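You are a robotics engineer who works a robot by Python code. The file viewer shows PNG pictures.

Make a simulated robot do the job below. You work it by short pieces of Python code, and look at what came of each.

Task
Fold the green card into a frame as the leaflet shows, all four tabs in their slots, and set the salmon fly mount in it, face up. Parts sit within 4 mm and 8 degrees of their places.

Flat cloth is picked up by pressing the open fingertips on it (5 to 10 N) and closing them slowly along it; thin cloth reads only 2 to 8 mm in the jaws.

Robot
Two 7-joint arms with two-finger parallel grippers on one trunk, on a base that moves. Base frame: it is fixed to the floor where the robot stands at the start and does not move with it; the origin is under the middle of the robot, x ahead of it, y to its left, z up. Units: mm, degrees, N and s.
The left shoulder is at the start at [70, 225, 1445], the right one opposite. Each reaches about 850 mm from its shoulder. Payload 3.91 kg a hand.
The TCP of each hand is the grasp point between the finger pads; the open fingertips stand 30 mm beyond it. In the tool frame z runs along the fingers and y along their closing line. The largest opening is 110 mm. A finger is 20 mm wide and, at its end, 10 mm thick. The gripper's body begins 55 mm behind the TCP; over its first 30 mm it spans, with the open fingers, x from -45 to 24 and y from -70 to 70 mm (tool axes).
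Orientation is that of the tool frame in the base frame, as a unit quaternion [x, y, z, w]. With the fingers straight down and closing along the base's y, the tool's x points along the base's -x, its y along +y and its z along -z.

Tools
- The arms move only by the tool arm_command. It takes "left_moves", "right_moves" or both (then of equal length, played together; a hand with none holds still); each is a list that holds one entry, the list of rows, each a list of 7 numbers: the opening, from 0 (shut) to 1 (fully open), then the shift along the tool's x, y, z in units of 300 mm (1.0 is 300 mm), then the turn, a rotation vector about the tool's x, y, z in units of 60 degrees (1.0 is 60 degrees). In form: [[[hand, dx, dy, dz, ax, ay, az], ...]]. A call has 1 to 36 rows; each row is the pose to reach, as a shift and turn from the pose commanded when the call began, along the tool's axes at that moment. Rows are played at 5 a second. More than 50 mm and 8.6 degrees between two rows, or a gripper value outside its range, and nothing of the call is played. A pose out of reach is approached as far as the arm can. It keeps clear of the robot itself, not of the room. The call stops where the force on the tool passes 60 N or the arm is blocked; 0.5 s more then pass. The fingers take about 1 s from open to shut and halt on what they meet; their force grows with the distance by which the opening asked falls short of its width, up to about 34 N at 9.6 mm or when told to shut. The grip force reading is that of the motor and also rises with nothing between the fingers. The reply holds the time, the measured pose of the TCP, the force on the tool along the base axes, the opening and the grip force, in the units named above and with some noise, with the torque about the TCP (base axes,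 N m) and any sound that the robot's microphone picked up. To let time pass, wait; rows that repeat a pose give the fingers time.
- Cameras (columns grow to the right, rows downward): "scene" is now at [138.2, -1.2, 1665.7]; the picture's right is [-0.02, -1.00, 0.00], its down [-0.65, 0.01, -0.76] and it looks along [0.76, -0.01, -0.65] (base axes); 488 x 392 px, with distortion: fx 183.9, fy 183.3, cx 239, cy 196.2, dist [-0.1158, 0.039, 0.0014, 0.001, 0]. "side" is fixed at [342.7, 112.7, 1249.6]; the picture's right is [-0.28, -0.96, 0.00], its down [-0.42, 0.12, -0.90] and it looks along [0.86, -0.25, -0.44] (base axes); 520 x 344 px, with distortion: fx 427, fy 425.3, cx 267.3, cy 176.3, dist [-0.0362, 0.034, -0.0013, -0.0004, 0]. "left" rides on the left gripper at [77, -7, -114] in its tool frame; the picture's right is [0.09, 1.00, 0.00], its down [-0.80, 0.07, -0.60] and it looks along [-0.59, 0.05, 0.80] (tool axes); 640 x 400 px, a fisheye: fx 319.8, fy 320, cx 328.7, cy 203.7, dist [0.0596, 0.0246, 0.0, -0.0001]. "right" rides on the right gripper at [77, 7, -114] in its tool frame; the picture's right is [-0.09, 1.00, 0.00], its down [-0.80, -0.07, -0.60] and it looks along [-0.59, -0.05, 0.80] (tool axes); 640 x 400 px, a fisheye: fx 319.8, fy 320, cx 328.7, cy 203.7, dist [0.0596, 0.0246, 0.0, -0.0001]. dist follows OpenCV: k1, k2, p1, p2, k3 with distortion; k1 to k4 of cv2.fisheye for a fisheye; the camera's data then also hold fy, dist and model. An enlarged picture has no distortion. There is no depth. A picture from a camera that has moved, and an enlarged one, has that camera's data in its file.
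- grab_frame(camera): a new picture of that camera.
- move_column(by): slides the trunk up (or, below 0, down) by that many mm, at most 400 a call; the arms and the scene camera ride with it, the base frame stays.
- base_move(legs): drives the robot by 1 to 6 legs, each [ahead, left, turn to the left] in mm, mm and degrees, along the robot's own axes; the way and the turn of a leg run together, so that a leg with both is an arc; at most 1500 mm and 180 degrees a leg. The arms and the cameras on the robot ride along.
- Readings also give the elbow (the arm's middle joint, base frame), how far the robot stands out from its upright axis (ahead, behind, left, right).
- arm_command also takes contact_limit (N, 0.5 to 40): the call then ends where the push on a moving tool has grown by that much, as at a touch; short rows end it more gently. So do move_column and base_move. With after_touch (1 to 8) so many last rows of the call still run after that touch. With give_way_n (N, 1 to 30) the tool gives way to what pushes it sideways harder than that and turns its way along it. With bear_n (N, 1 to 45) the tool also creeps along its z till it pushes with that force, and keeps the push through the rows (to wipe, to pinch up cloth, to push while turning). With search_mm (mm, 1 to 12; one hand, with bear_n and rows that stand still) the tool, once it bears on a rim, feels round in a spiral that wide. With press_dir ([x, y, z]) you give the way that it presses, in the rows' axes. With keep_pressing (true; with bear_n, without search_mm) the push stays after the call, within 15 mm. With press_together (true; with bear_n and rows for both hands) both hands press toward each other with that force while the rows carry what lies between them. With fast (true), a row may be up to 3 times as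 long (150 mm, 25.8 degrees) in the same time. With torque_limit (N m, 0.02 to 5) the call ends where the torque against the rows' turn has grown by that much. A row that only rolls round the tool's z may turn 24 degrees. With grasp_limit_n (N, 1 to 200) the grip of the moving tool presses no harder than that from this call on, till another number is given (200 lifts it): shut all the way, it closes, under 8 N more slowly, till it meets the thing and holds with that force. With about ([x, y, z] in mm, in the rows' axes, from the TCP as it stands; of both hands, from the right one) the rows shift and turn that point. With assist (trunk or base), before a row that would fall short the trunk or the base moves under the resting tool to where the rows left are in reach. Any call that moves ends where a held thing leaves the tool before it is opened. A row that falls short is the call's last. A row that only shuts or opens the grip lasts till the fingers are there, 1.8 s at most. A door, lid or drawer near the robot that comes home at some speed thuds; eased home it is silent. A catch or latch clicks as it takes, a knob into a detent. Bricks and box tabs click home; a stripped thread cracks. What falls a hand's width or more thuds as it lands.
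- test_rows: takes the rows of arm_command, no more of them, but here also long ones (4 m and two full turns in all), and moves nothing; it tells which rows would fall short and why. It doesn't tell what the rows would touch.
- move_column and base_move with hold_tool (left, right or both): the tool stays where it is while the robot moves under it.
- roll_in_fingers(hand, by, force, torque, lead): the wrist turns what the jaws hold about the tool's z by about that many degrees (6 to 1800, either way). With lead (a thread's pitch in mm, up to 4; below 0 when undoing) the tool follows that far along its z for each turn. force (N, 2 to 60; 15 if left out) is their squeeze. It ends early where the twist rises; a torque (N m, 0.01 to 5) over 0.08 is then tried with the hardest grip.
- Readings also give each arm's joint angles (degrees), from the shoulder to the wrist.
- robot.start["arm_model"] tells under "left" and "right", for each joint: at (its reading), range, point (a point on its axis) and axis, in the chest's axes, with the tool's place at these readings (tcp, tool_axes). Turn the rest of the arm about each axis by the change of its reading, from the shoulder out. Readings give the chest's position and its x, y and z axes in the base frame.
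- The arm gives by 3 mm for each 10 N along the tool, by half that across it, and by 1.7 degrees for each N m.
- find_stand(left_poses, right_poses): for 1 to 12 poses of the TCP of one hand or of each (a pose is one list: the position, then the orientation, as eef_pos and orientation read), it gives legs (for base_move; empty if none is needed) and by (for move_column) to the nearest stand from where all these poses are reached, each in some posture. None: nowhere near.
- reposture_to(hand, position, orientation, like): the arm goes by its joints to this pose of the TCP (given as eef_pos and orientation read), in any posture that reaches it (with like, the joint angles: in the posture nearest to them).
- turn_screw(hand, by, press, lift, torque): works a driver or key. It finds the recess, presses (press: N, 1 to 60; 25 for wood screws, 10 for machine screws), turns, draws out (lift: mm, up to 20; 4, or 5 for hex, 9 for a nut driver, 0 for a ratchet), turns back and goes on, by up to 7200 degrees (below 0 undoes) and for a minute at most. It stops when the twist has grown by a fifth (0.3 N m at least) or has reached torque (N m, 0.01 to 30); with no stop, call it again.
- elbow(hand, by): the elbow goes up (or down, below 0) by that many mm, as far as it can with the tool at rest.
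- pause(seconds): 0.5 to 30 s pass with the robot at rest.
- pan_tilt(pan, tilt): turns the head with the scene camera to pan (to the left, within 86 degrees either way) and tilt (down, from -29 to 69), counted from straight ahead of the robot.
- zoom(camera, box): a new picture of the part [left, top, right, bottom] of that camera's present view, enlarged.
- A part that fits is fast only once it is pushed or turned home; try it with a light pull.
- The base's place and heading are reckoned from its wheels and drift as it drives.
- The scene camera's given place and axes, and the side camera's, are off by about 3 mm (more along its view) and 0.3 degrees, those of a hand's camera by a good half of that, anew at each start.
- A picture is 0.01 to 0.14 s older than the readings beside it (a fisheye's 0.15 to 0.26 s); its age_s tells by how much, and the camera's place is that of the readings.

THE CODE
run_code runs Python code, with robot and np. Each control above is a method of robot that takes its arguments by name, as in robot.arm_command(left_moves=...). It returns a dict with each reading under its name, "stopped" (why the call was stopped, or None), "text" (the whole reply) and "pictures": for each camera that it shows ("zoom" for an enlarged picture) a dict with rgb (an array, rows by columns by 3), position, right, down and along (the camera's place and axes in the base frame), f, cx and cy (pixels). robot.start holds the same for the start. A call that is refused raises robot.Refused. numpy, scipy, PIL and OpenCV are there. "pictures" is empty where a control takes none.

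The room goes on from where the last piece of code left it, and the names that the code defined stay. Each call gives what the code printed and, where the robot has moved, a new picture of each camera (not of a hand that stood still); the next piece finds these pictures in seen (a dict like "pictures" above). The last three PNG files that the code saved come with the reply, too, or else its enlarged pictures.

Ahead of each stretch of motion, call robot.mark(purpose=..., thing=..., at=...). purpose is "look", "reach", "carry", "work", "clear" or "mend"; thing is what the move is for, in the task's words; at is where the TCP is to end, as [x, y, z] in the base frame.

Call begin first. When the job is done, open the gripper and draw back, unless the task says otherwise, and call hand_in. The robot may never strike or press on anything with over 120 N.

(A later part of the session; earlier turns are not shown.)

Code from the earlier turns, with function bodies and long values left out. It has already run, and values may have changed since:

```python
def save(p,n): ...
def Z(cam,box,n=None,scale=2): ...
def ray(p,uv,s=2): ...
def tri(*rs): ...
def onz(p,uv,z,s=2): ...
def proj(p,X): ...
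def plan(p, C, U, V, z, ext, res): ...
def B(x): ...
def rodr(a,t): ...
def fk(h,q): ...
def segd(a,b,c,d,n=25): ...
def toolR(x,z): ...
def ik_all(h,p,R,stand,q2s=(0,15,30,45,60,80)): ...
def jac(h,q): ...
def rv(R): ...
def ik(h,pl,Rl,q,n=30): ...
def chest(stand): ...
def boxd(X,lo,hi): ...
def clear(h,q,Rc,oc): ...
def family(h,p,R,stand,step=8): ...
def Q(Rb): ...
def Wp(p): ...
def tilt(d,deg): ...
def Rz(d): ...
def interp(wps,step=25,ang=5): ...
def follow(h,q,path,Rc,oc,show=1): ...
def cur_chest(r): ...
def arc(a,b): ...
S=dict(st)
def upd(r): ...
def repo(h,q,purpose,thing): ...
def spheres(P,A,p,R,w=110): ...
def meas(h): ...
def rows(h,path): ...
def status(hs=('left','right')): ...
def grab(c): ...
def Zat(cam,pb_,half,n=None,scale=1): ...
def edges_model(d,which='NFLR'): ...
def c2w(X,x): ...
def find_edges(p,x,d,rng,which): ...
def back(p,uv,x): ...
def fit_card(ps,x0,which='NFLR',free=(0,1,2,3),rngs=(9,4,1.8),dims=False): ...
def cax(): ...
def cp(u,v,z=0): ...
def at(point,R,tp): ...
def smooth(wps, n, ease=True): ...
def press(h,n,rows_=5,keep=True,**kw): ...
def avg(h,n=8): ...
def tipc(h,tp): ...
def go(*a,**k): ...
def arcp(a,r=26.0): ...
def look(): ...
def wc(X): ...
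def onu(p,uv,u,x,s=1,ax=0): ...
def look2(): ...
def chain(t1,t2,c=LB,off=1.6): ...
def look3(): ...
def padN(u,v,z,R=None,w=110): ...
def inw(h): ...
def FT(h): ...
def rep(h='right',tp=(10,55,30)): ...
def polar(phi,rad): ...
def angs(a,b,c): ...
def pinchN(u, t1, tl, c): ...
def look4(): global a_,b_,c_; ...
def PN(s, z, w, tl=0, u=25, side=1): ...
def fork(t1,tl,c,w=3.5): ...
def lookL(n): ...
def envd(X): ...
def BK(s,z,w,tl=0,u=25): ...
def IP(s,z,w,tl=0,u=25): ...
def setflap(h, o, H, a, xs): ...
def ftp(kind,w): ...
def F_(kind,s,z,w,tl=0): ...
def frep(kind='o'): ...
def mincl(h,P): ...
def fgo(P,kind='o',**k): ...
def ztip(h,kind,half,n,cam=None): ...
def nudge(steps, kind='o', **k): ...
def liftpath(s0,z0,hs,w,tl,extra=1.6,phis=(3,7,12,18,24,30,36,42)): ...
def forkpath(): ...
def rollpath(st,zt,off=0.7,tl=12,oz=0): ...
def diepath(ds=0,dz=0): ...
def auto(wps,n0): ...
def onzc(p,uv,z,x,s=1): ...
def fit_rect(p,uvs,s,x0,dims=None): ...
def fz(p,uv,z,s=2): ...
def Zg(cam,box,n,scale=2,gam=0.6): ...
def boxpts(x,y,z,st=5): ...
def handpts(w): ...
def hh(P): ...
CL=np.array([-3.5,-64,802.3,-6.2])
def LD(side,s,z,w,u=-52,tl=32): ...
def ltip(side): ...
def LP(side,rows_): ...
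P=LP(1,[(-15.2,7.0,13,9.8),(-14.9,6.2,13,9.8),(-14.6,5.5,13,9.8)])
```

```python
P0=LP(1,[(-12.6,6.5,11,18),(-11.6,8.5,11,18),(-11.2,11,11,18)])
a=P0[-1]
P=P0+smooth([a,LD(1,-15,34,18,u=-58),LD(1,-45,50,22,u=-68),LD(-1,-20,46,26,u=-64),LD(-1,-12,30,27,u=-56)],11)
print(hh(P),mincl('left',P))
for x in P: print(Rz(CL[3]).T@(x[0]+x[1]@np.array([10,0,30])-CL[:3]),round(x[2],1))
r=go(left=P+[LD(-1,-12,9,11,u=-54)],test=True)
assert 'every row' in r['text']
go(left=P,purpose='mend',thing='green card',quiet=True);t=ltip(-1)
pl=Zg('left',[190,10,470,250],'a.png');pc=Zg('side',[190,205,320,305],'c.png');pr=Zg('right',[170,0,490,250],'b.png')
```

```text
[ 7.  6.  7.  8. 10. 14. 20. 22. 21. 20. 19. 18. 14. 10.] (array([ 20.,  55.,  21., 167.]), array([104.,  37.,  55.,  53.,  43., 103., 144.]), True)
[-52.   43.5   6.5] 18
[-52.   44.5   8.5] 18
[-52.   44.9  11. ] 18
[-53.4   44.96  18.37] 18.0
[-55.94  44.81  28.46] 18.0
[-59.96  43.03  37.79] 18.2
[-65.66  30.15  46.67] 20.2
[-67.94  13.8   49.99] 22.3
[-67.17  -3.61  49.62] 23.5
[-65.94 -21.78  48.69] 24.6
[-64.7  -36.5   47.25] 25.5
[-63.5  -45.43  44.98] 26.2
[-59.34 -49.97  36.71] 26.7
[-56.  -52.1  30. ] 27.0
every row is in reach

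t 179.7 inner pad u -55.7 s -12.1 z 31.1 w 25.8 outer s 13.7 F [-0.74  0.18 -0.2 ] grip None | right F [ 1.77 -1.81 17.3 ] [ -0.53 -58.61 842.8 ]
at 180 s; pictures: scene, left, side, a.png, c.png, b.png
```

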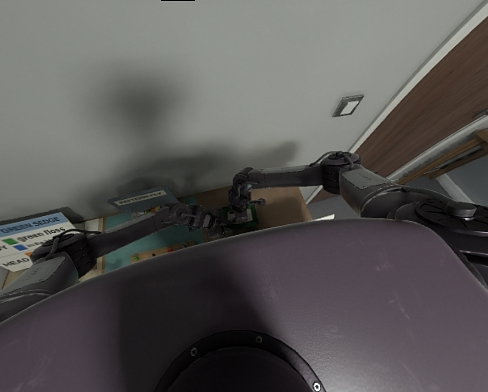

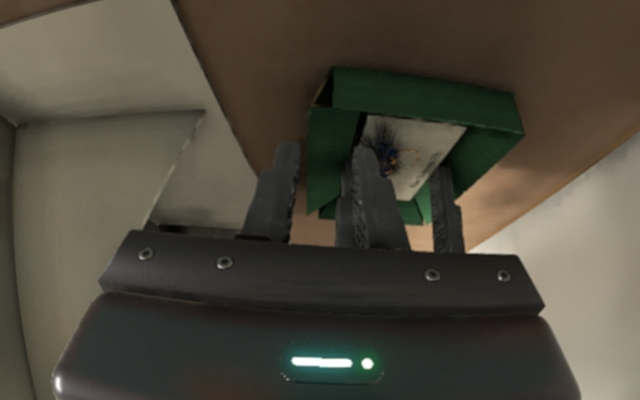

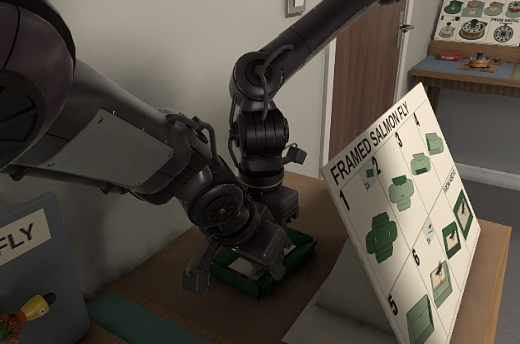

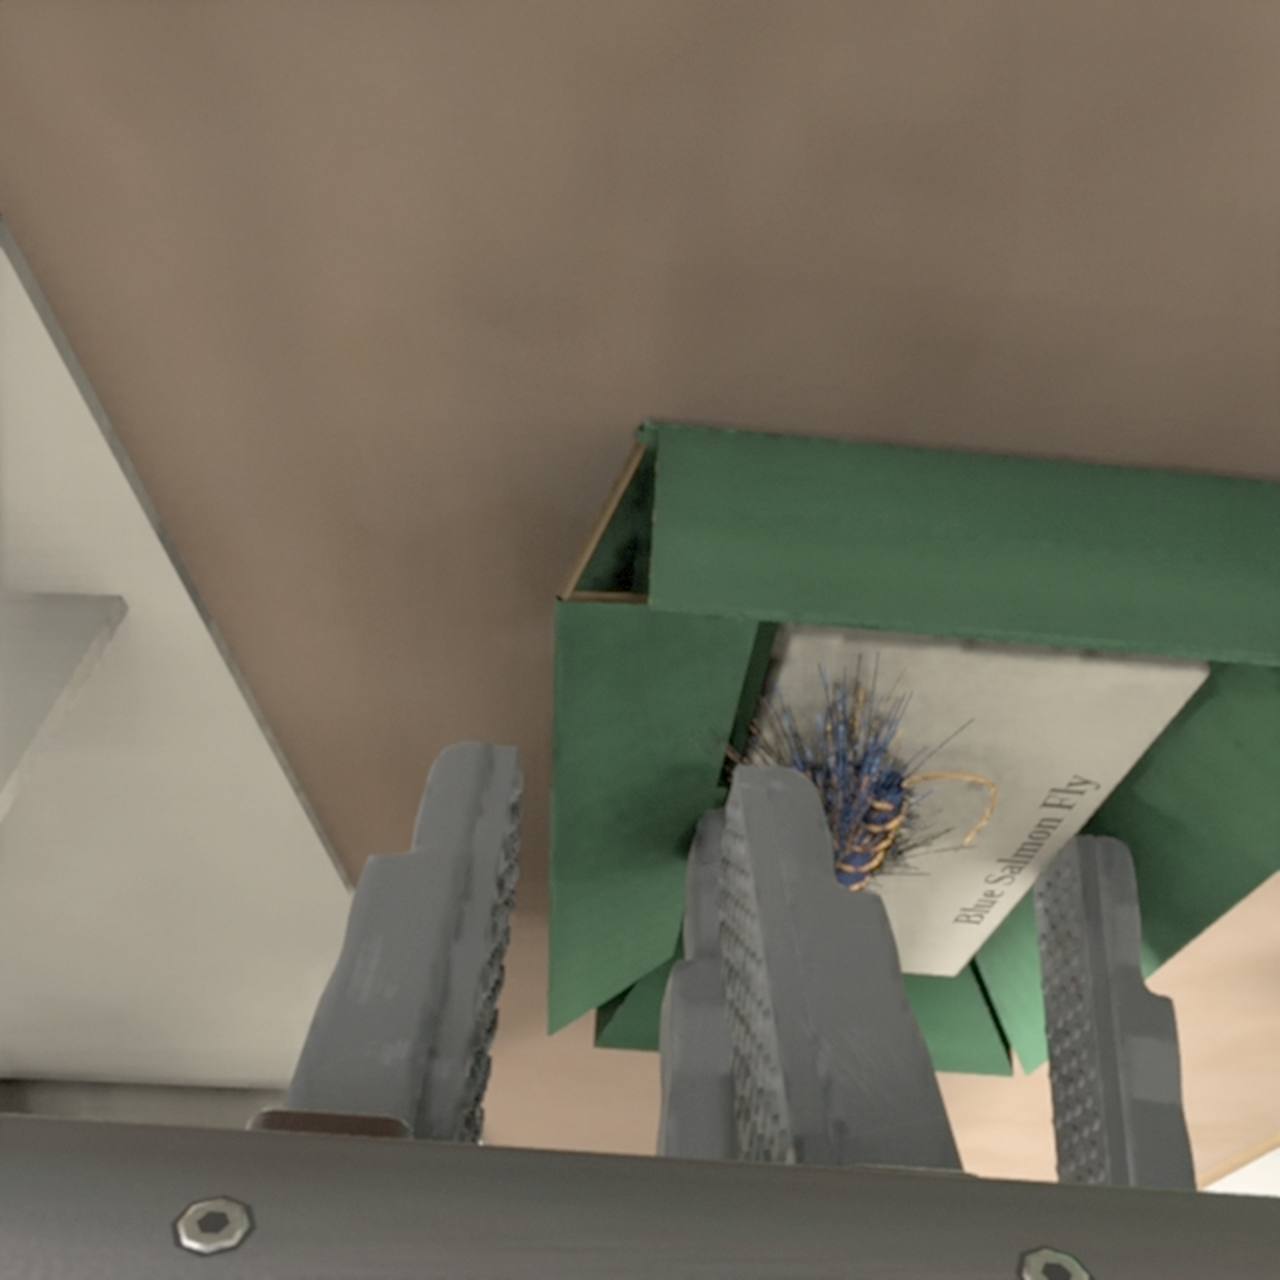

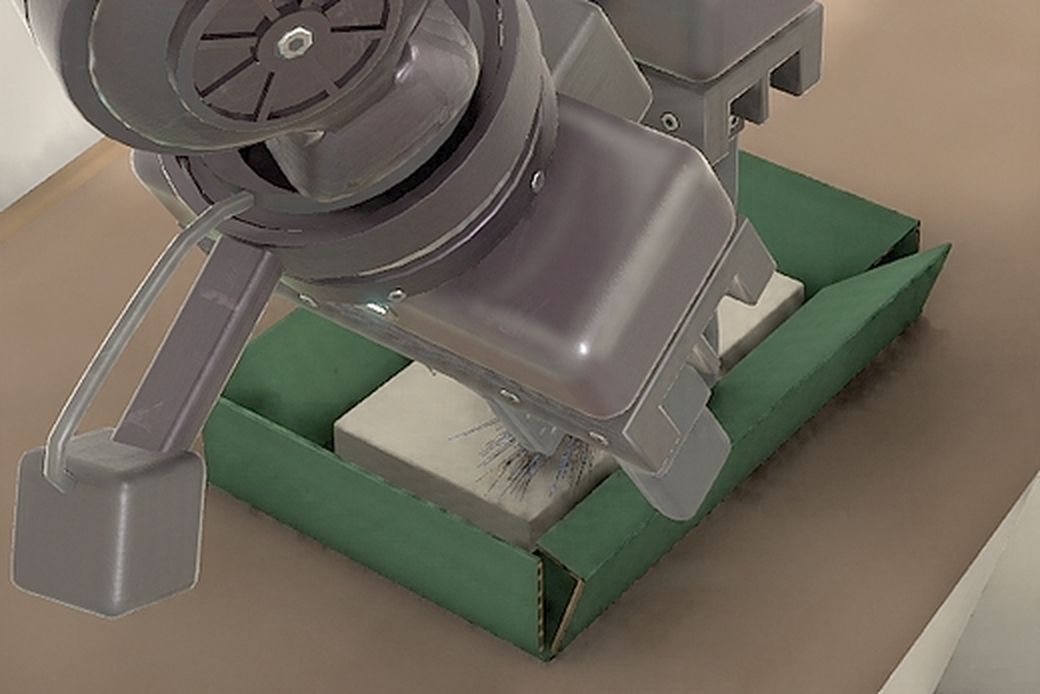

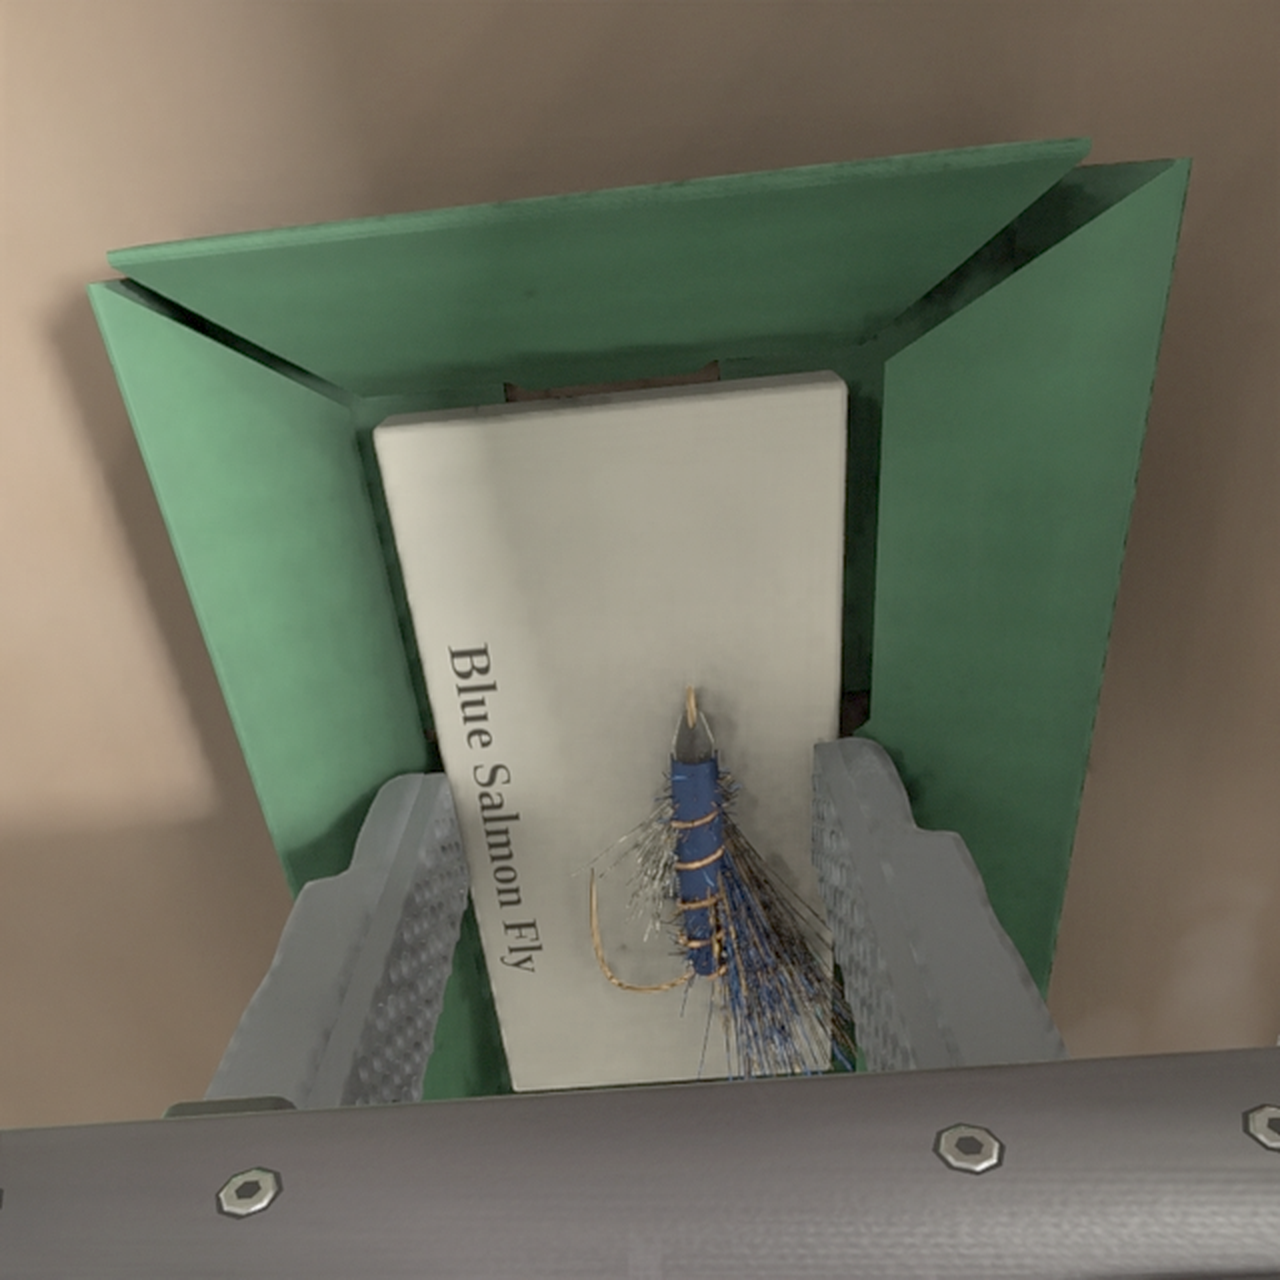

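```python
for nm,uv,z in [('hinge',(643,436),0),('floor corner',(639,424),-2),('top',(558,599),24),('top far end',(550,1033),24),('short top',(650,603),26),('outer pad',(518,748),t[2]+1),('inner pad',(735,768),t[2]+1),('mount edge',(780,628),9),('mount edge',(1208,668),9),('mount corner',(958,975),9)]:
    print(nm,onzc(pl,uv,z,CL,2))
print('FK mid',t[1]-S['left_opening']/2)
```

```text
hinge [-73.21 -52.96   0.  ]
floor corner [-73.07 -53.53  -2.  ]
top [-71.47 -61.59  24.  ]
top far end [ 80.71 -60.6   24.  ]
short top [-74.71 -51.07  26.  ]
outer pad [-51.85 -65.77  32.13]
inner pad [-51.39 -37.7   32.13]
mount edge [-50.78 -31.84   9.  ]
mount edge [-50.38  28.67   9.  ]
mount corner [64.31 30.07  9.  ]
FK mid -51.442277568033056
at 180 s; pictures: none, as the robot has not moved
```

```python
CL0=CL.copy();CL[:3]+=Rz(CL[3])@np.array([-1,-2,0])
P=LP(-1,[(-13.5,25,26,27),(-12.8,19,26,23),(-12,15,23,19.5),(-12,13,19.5,16.2),(-12,12,16.2,13),(-12,11.3,13,13),(-12.3,10.7,13,13)])
print(hh(P),mincl('left',P))
go(left=P,purpose='mend',thing='green card',quiet=True);t=ltip(-1)
pl=Zg('left',[190,10,470,250],'a.png');pc=Zg('side',[190,205,320,305],'c.png');pr=Zg('right',[240,0,490,250],'b.png')
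```

```text
[7. 7. 7. 8. 8. 7. 7.] (array([ 13., 146.,  75., 161.]), array([103.,  48.,  54.,  63.,  51., 104., 146.]), True)
t 181.2 inner pad u -52.4 s -11.7 z 12.9 w 12.9 outer s 1.2 F [-1.15 -5.25  4.6 ] grip None | right F [ 1.26  0.19 16.7 ] [ -0.53 -58.61 842.8 ]
at 181 s; pictures: scene, left, side, a.png, c.png, b.png
```

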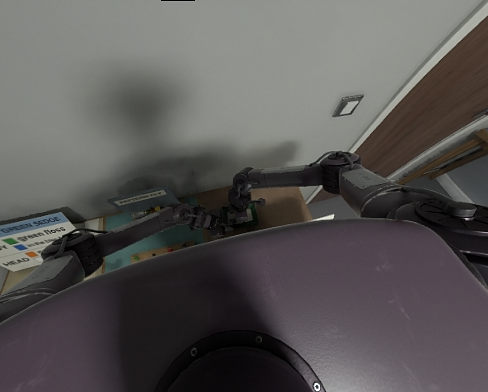

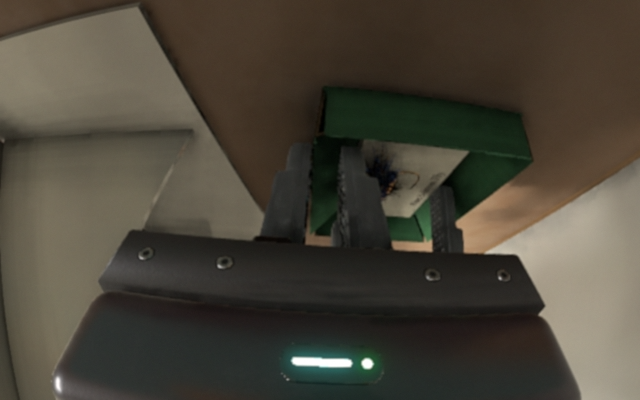

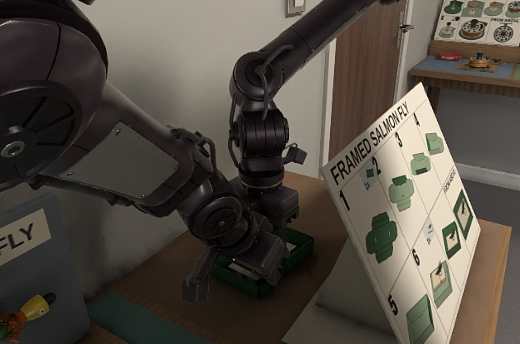

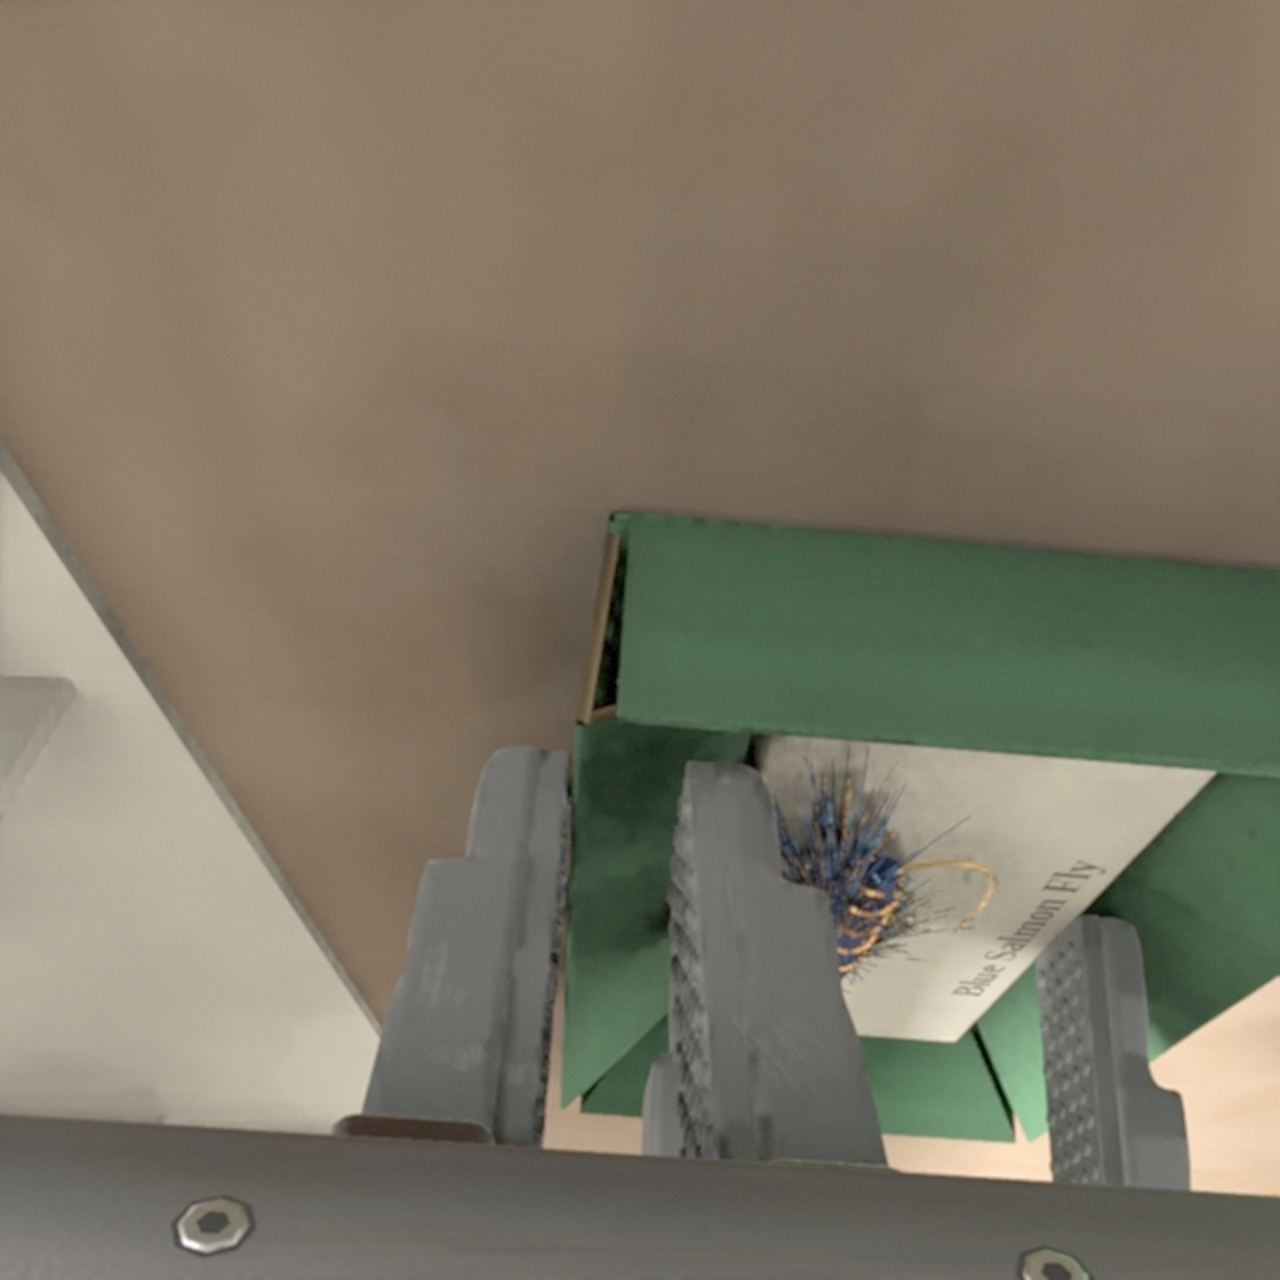

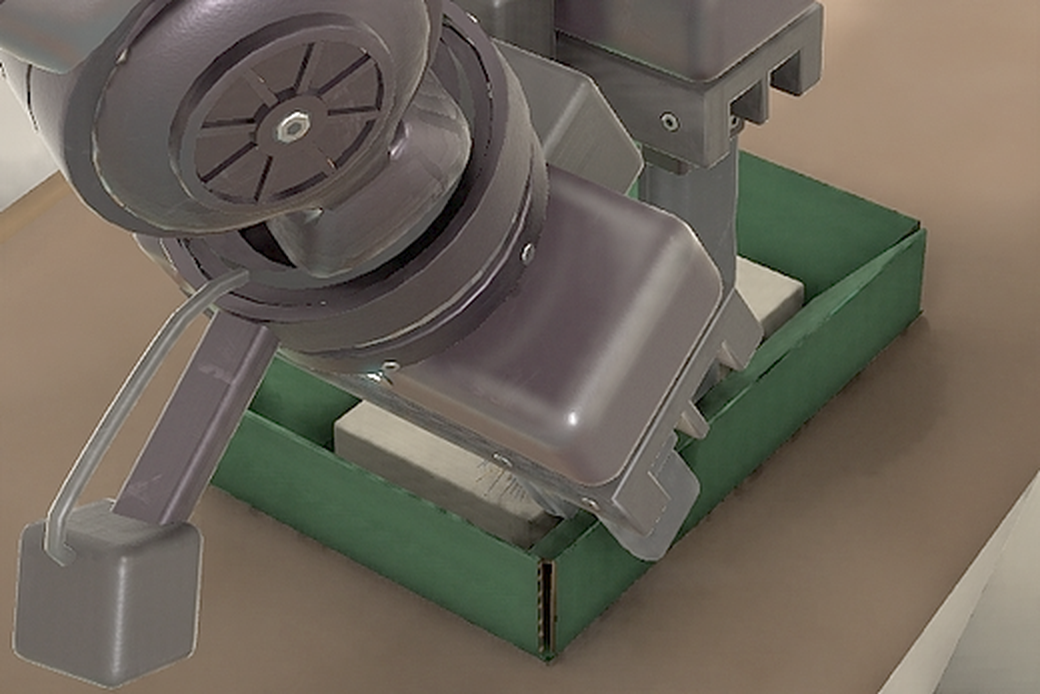

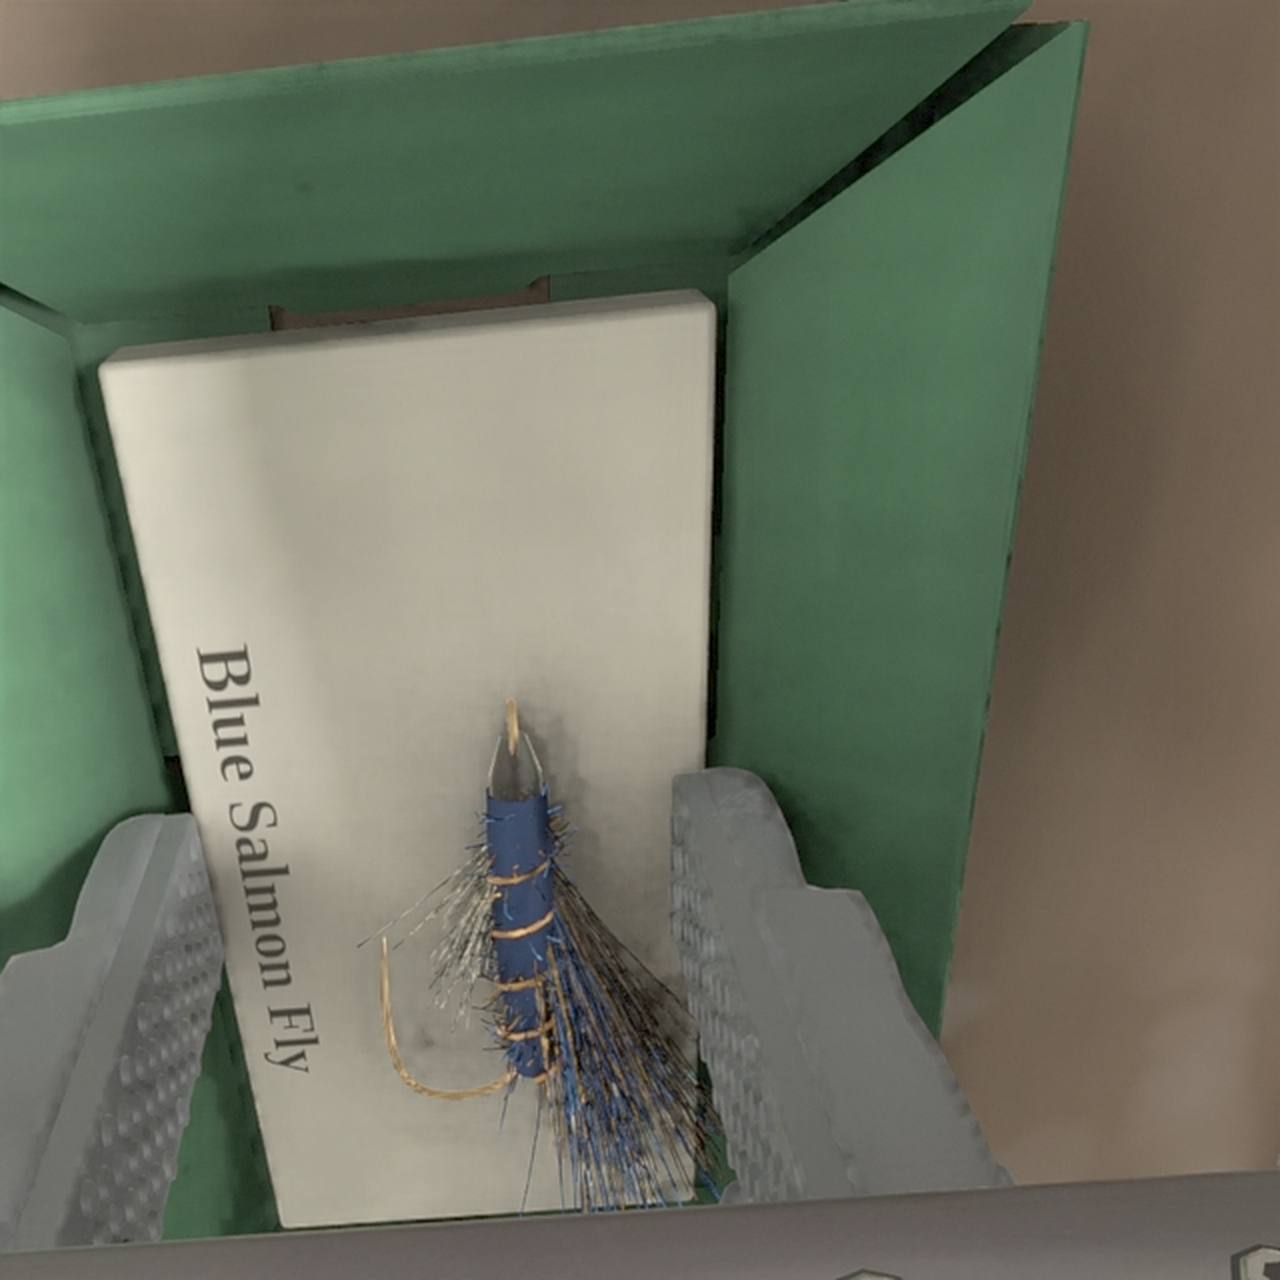

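```python
P=LP(-1,[(-11.8,9.6,13,9.8),(-11.5,8.7,13,9.8),(-11.5,8.0,13,9.8)])
go(left=P,purpose='mend',thing='green card',quiet=True);t=ltip(-1);print(S['left_finger_force'])
pl=Zg('left',[190,10,470,250],'a.png');pr=Zg('right',[240,0,490,250],'b.png')
```

```text
t 182.1 inner pad u -52.4 s -11.4 z 12.7 w 10.9 outer s -0.5 F [-1.84 -3.49  9.3 ] grip None | right F [ 2.67 -1.1  16.8 ] [ -0.53 -58.61 842.8 ]
3.9
at 182 s; pictures: scene, side, a.png, b.png
```

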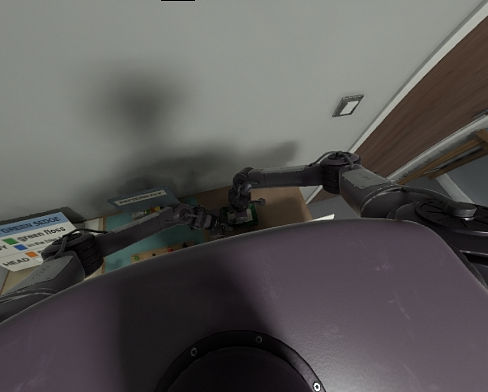

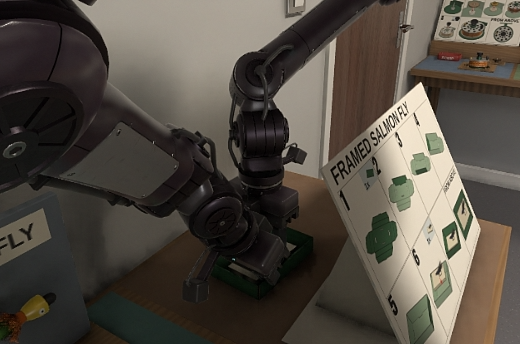

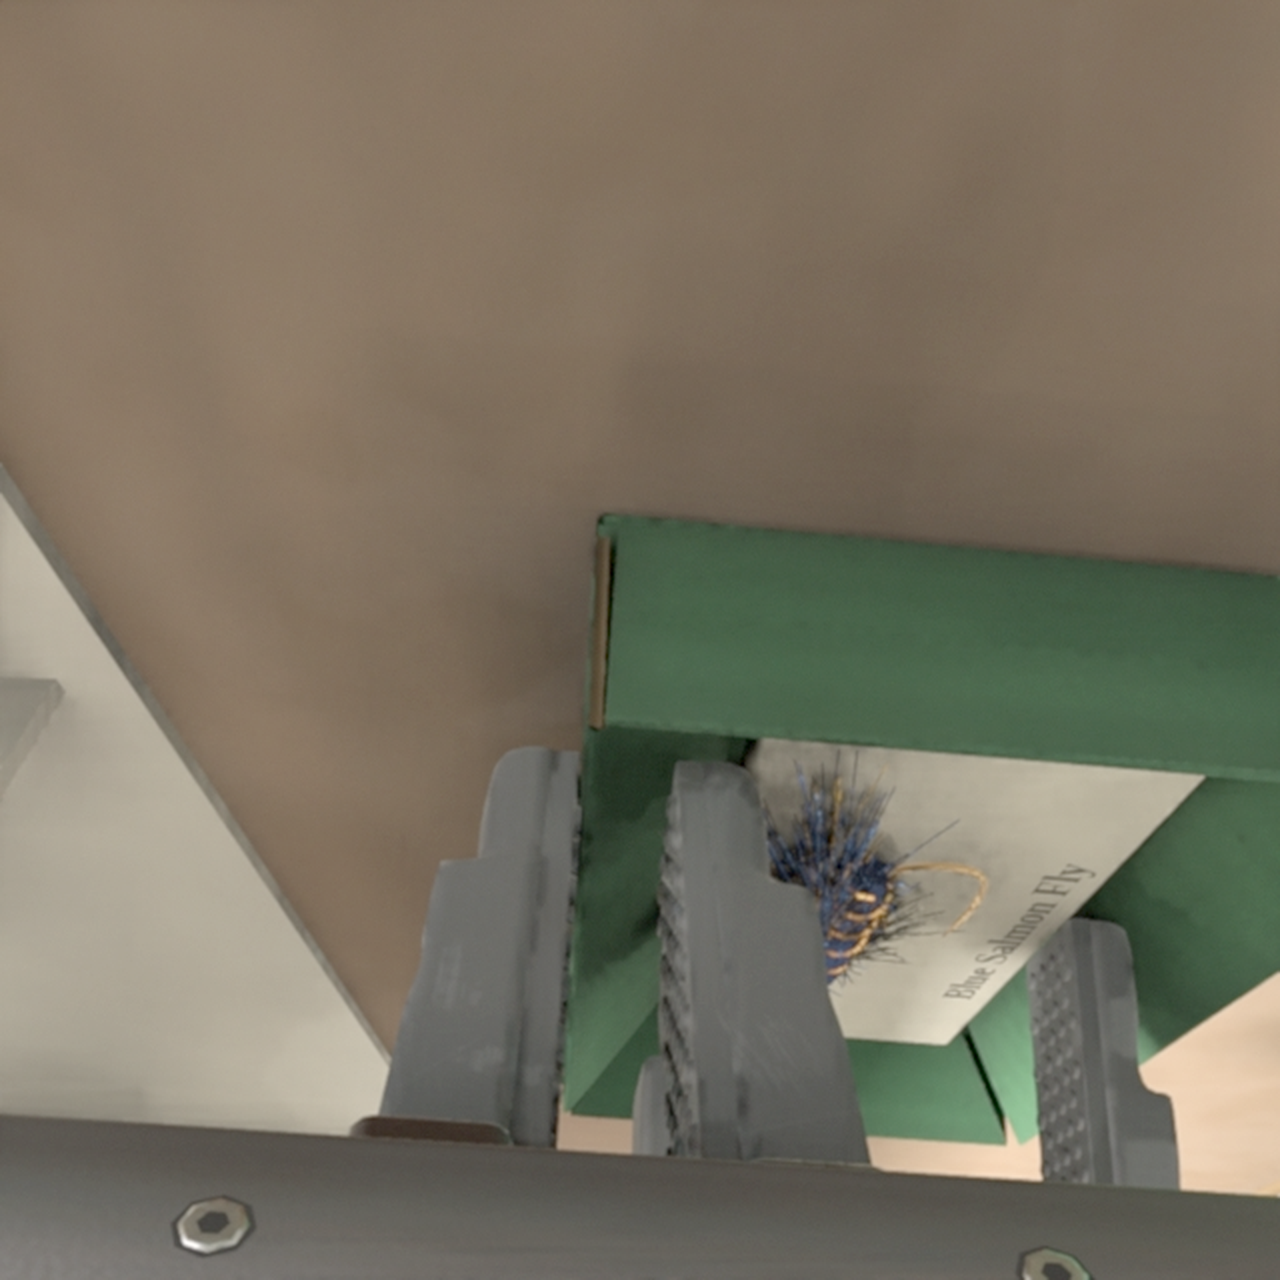

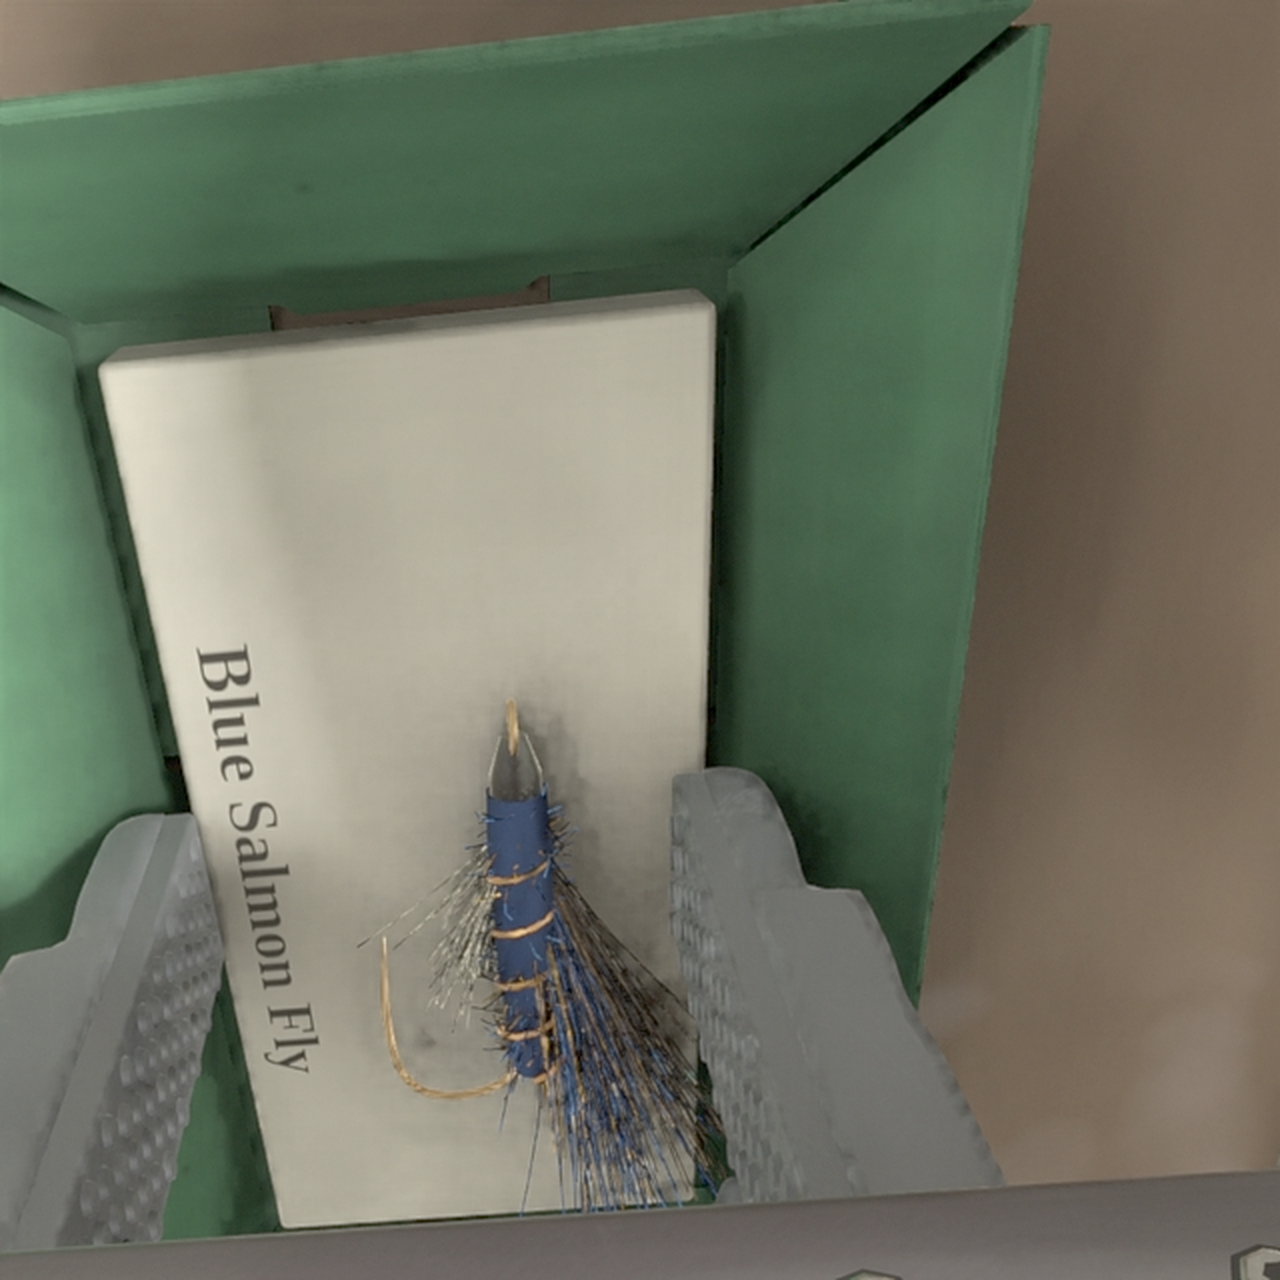

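```python
P=LP(-1,[(-10.8,7.7,13,9.8),(-10.1,7.3,13,9.8),(-9.6,7.0,13,9.8)])
go(left=P,purpose='mend',thing='green card',quiet=True);t=ltip(-1);print(S['left_finger_force'])
pl=Zg('left',[190,10,470,250],'a.png');pr=Zg('right',[240,0,490,250],'b.png')
```

```text
t 182.8 inner pad u -52.3 s -11.3 z 12.5 w 10.8 outer s -0.5 F [-1.65 -1.89 10.8 ] grip None | right F [ 2.87 -1.   17.5 ] [ -0.53 -58.61 842.8 ]
2.9
at 183 s; pictures: scene, side, a.png, b.png
```

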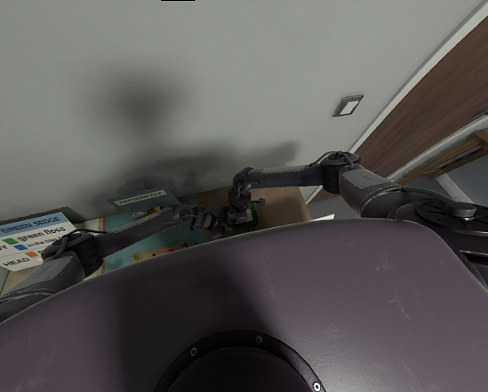

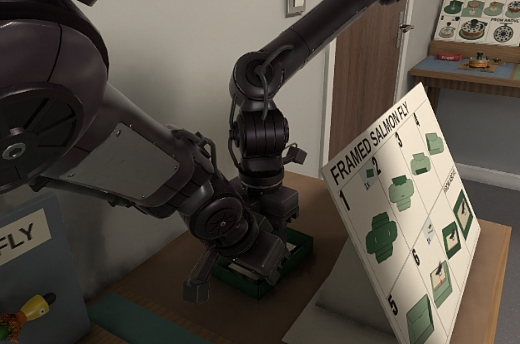

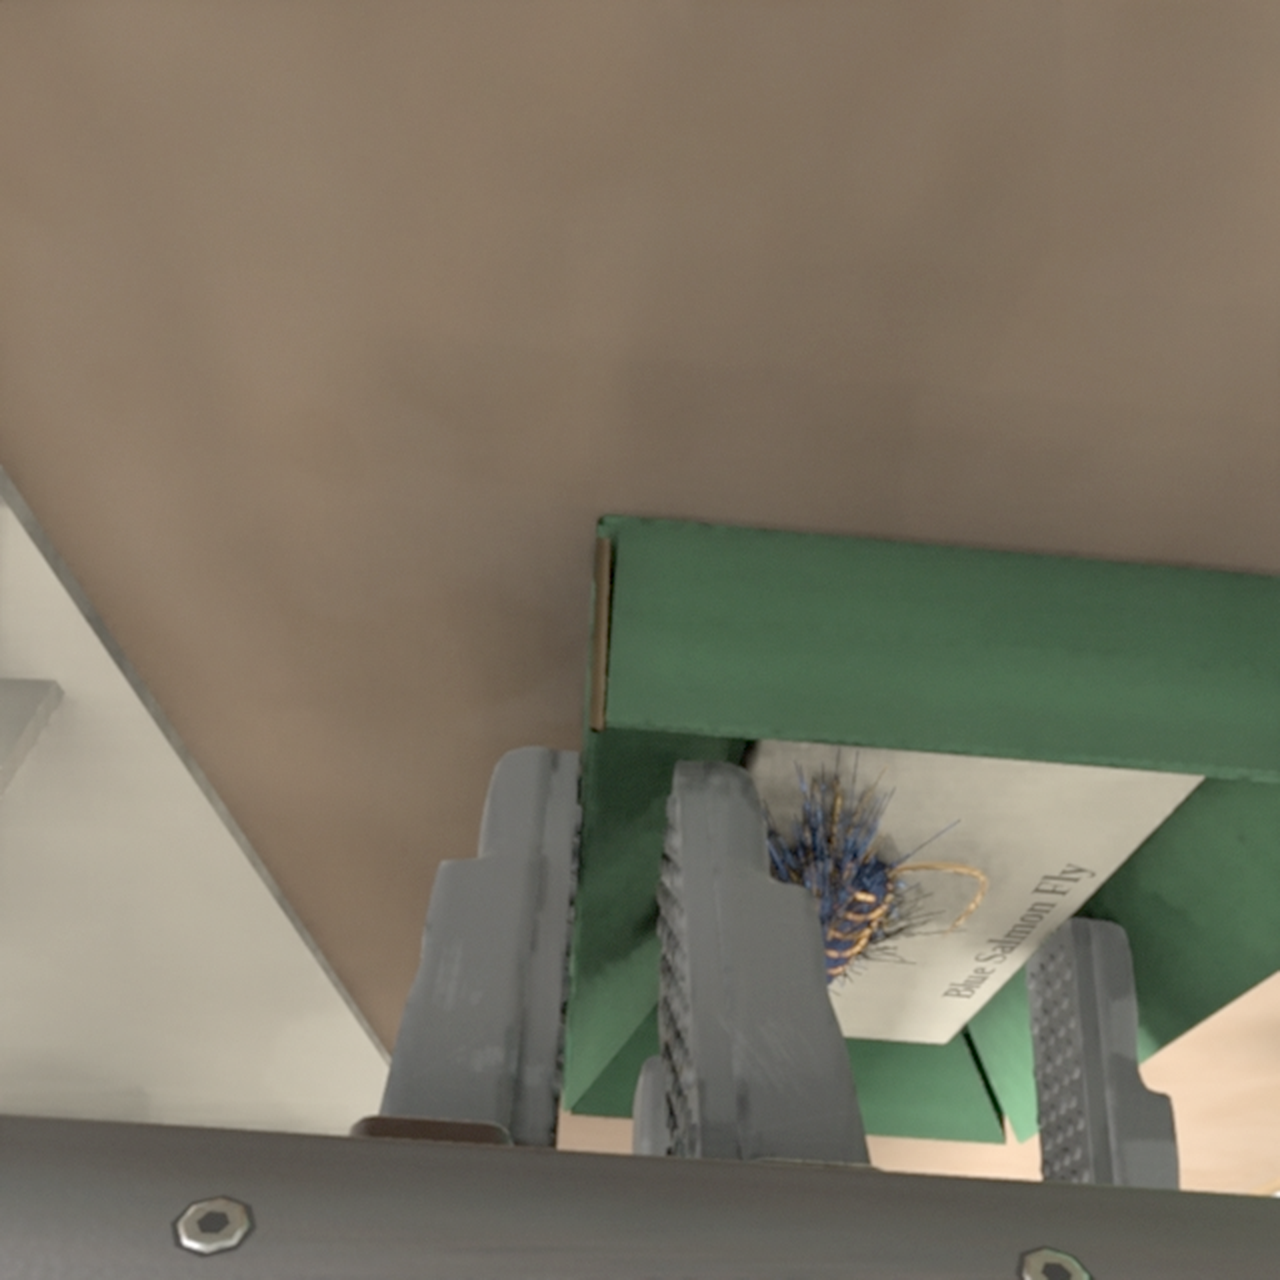

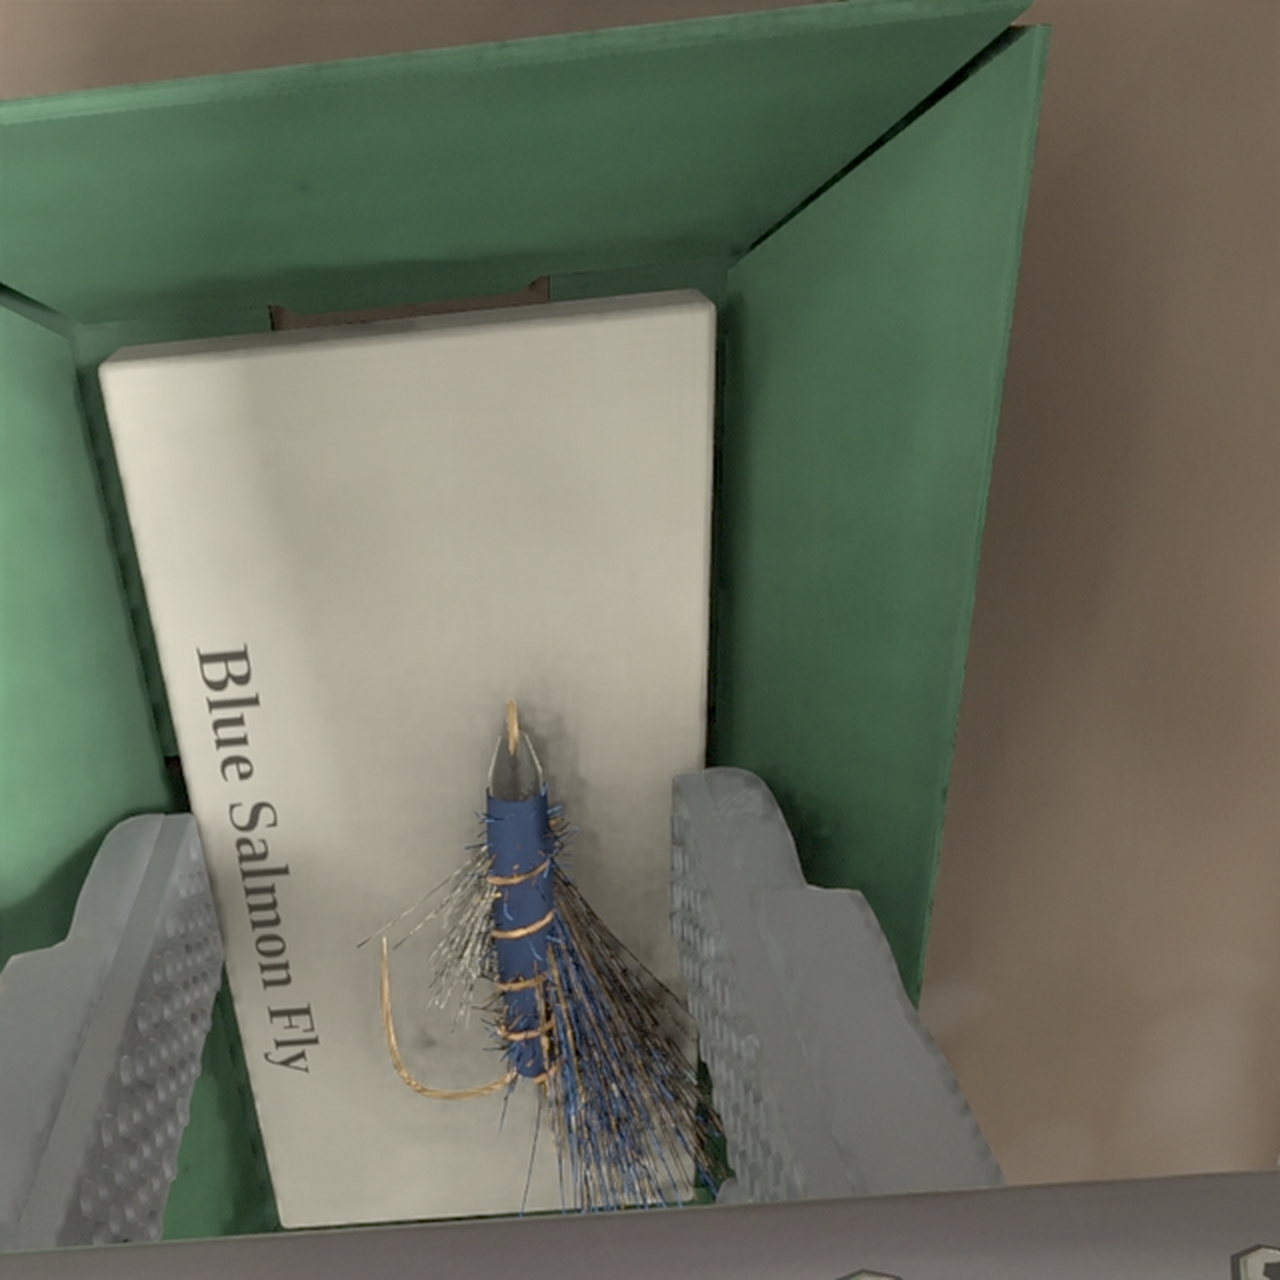

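```python
P=LP(-1,[(-8.6,7.1,13,9.8),(-7.6,7.2,13,9.8),(-6.6,7.3,13,9.8)])
go(left=P,purpose='mend',thing='green card',quiet=True);t=ltip(-1);print(S['left_finger_force'],FT('left'))
pl=Zg('left',[190,10,470,250],'a.png');pr=Zg('right',[240,0,490,250],'b.png')
```

```text
TEXT ['heard: click']
t 183.5 inner pad u -50.6 s -9.1 z 13.3 w 10.2 outer s 1.1 F [-2.09  1.05  7.8 ] grip None | right F [ 2.15 -1.47 18.2 ] [ -0.53 -58.61 842.8 ]
2.1 (array([-2.09,  1.05,  7.8 ]), array([ 162.87, -132.94,   60.  ]))
at 184 s; pictures: scene, side, a.png, b.png
```

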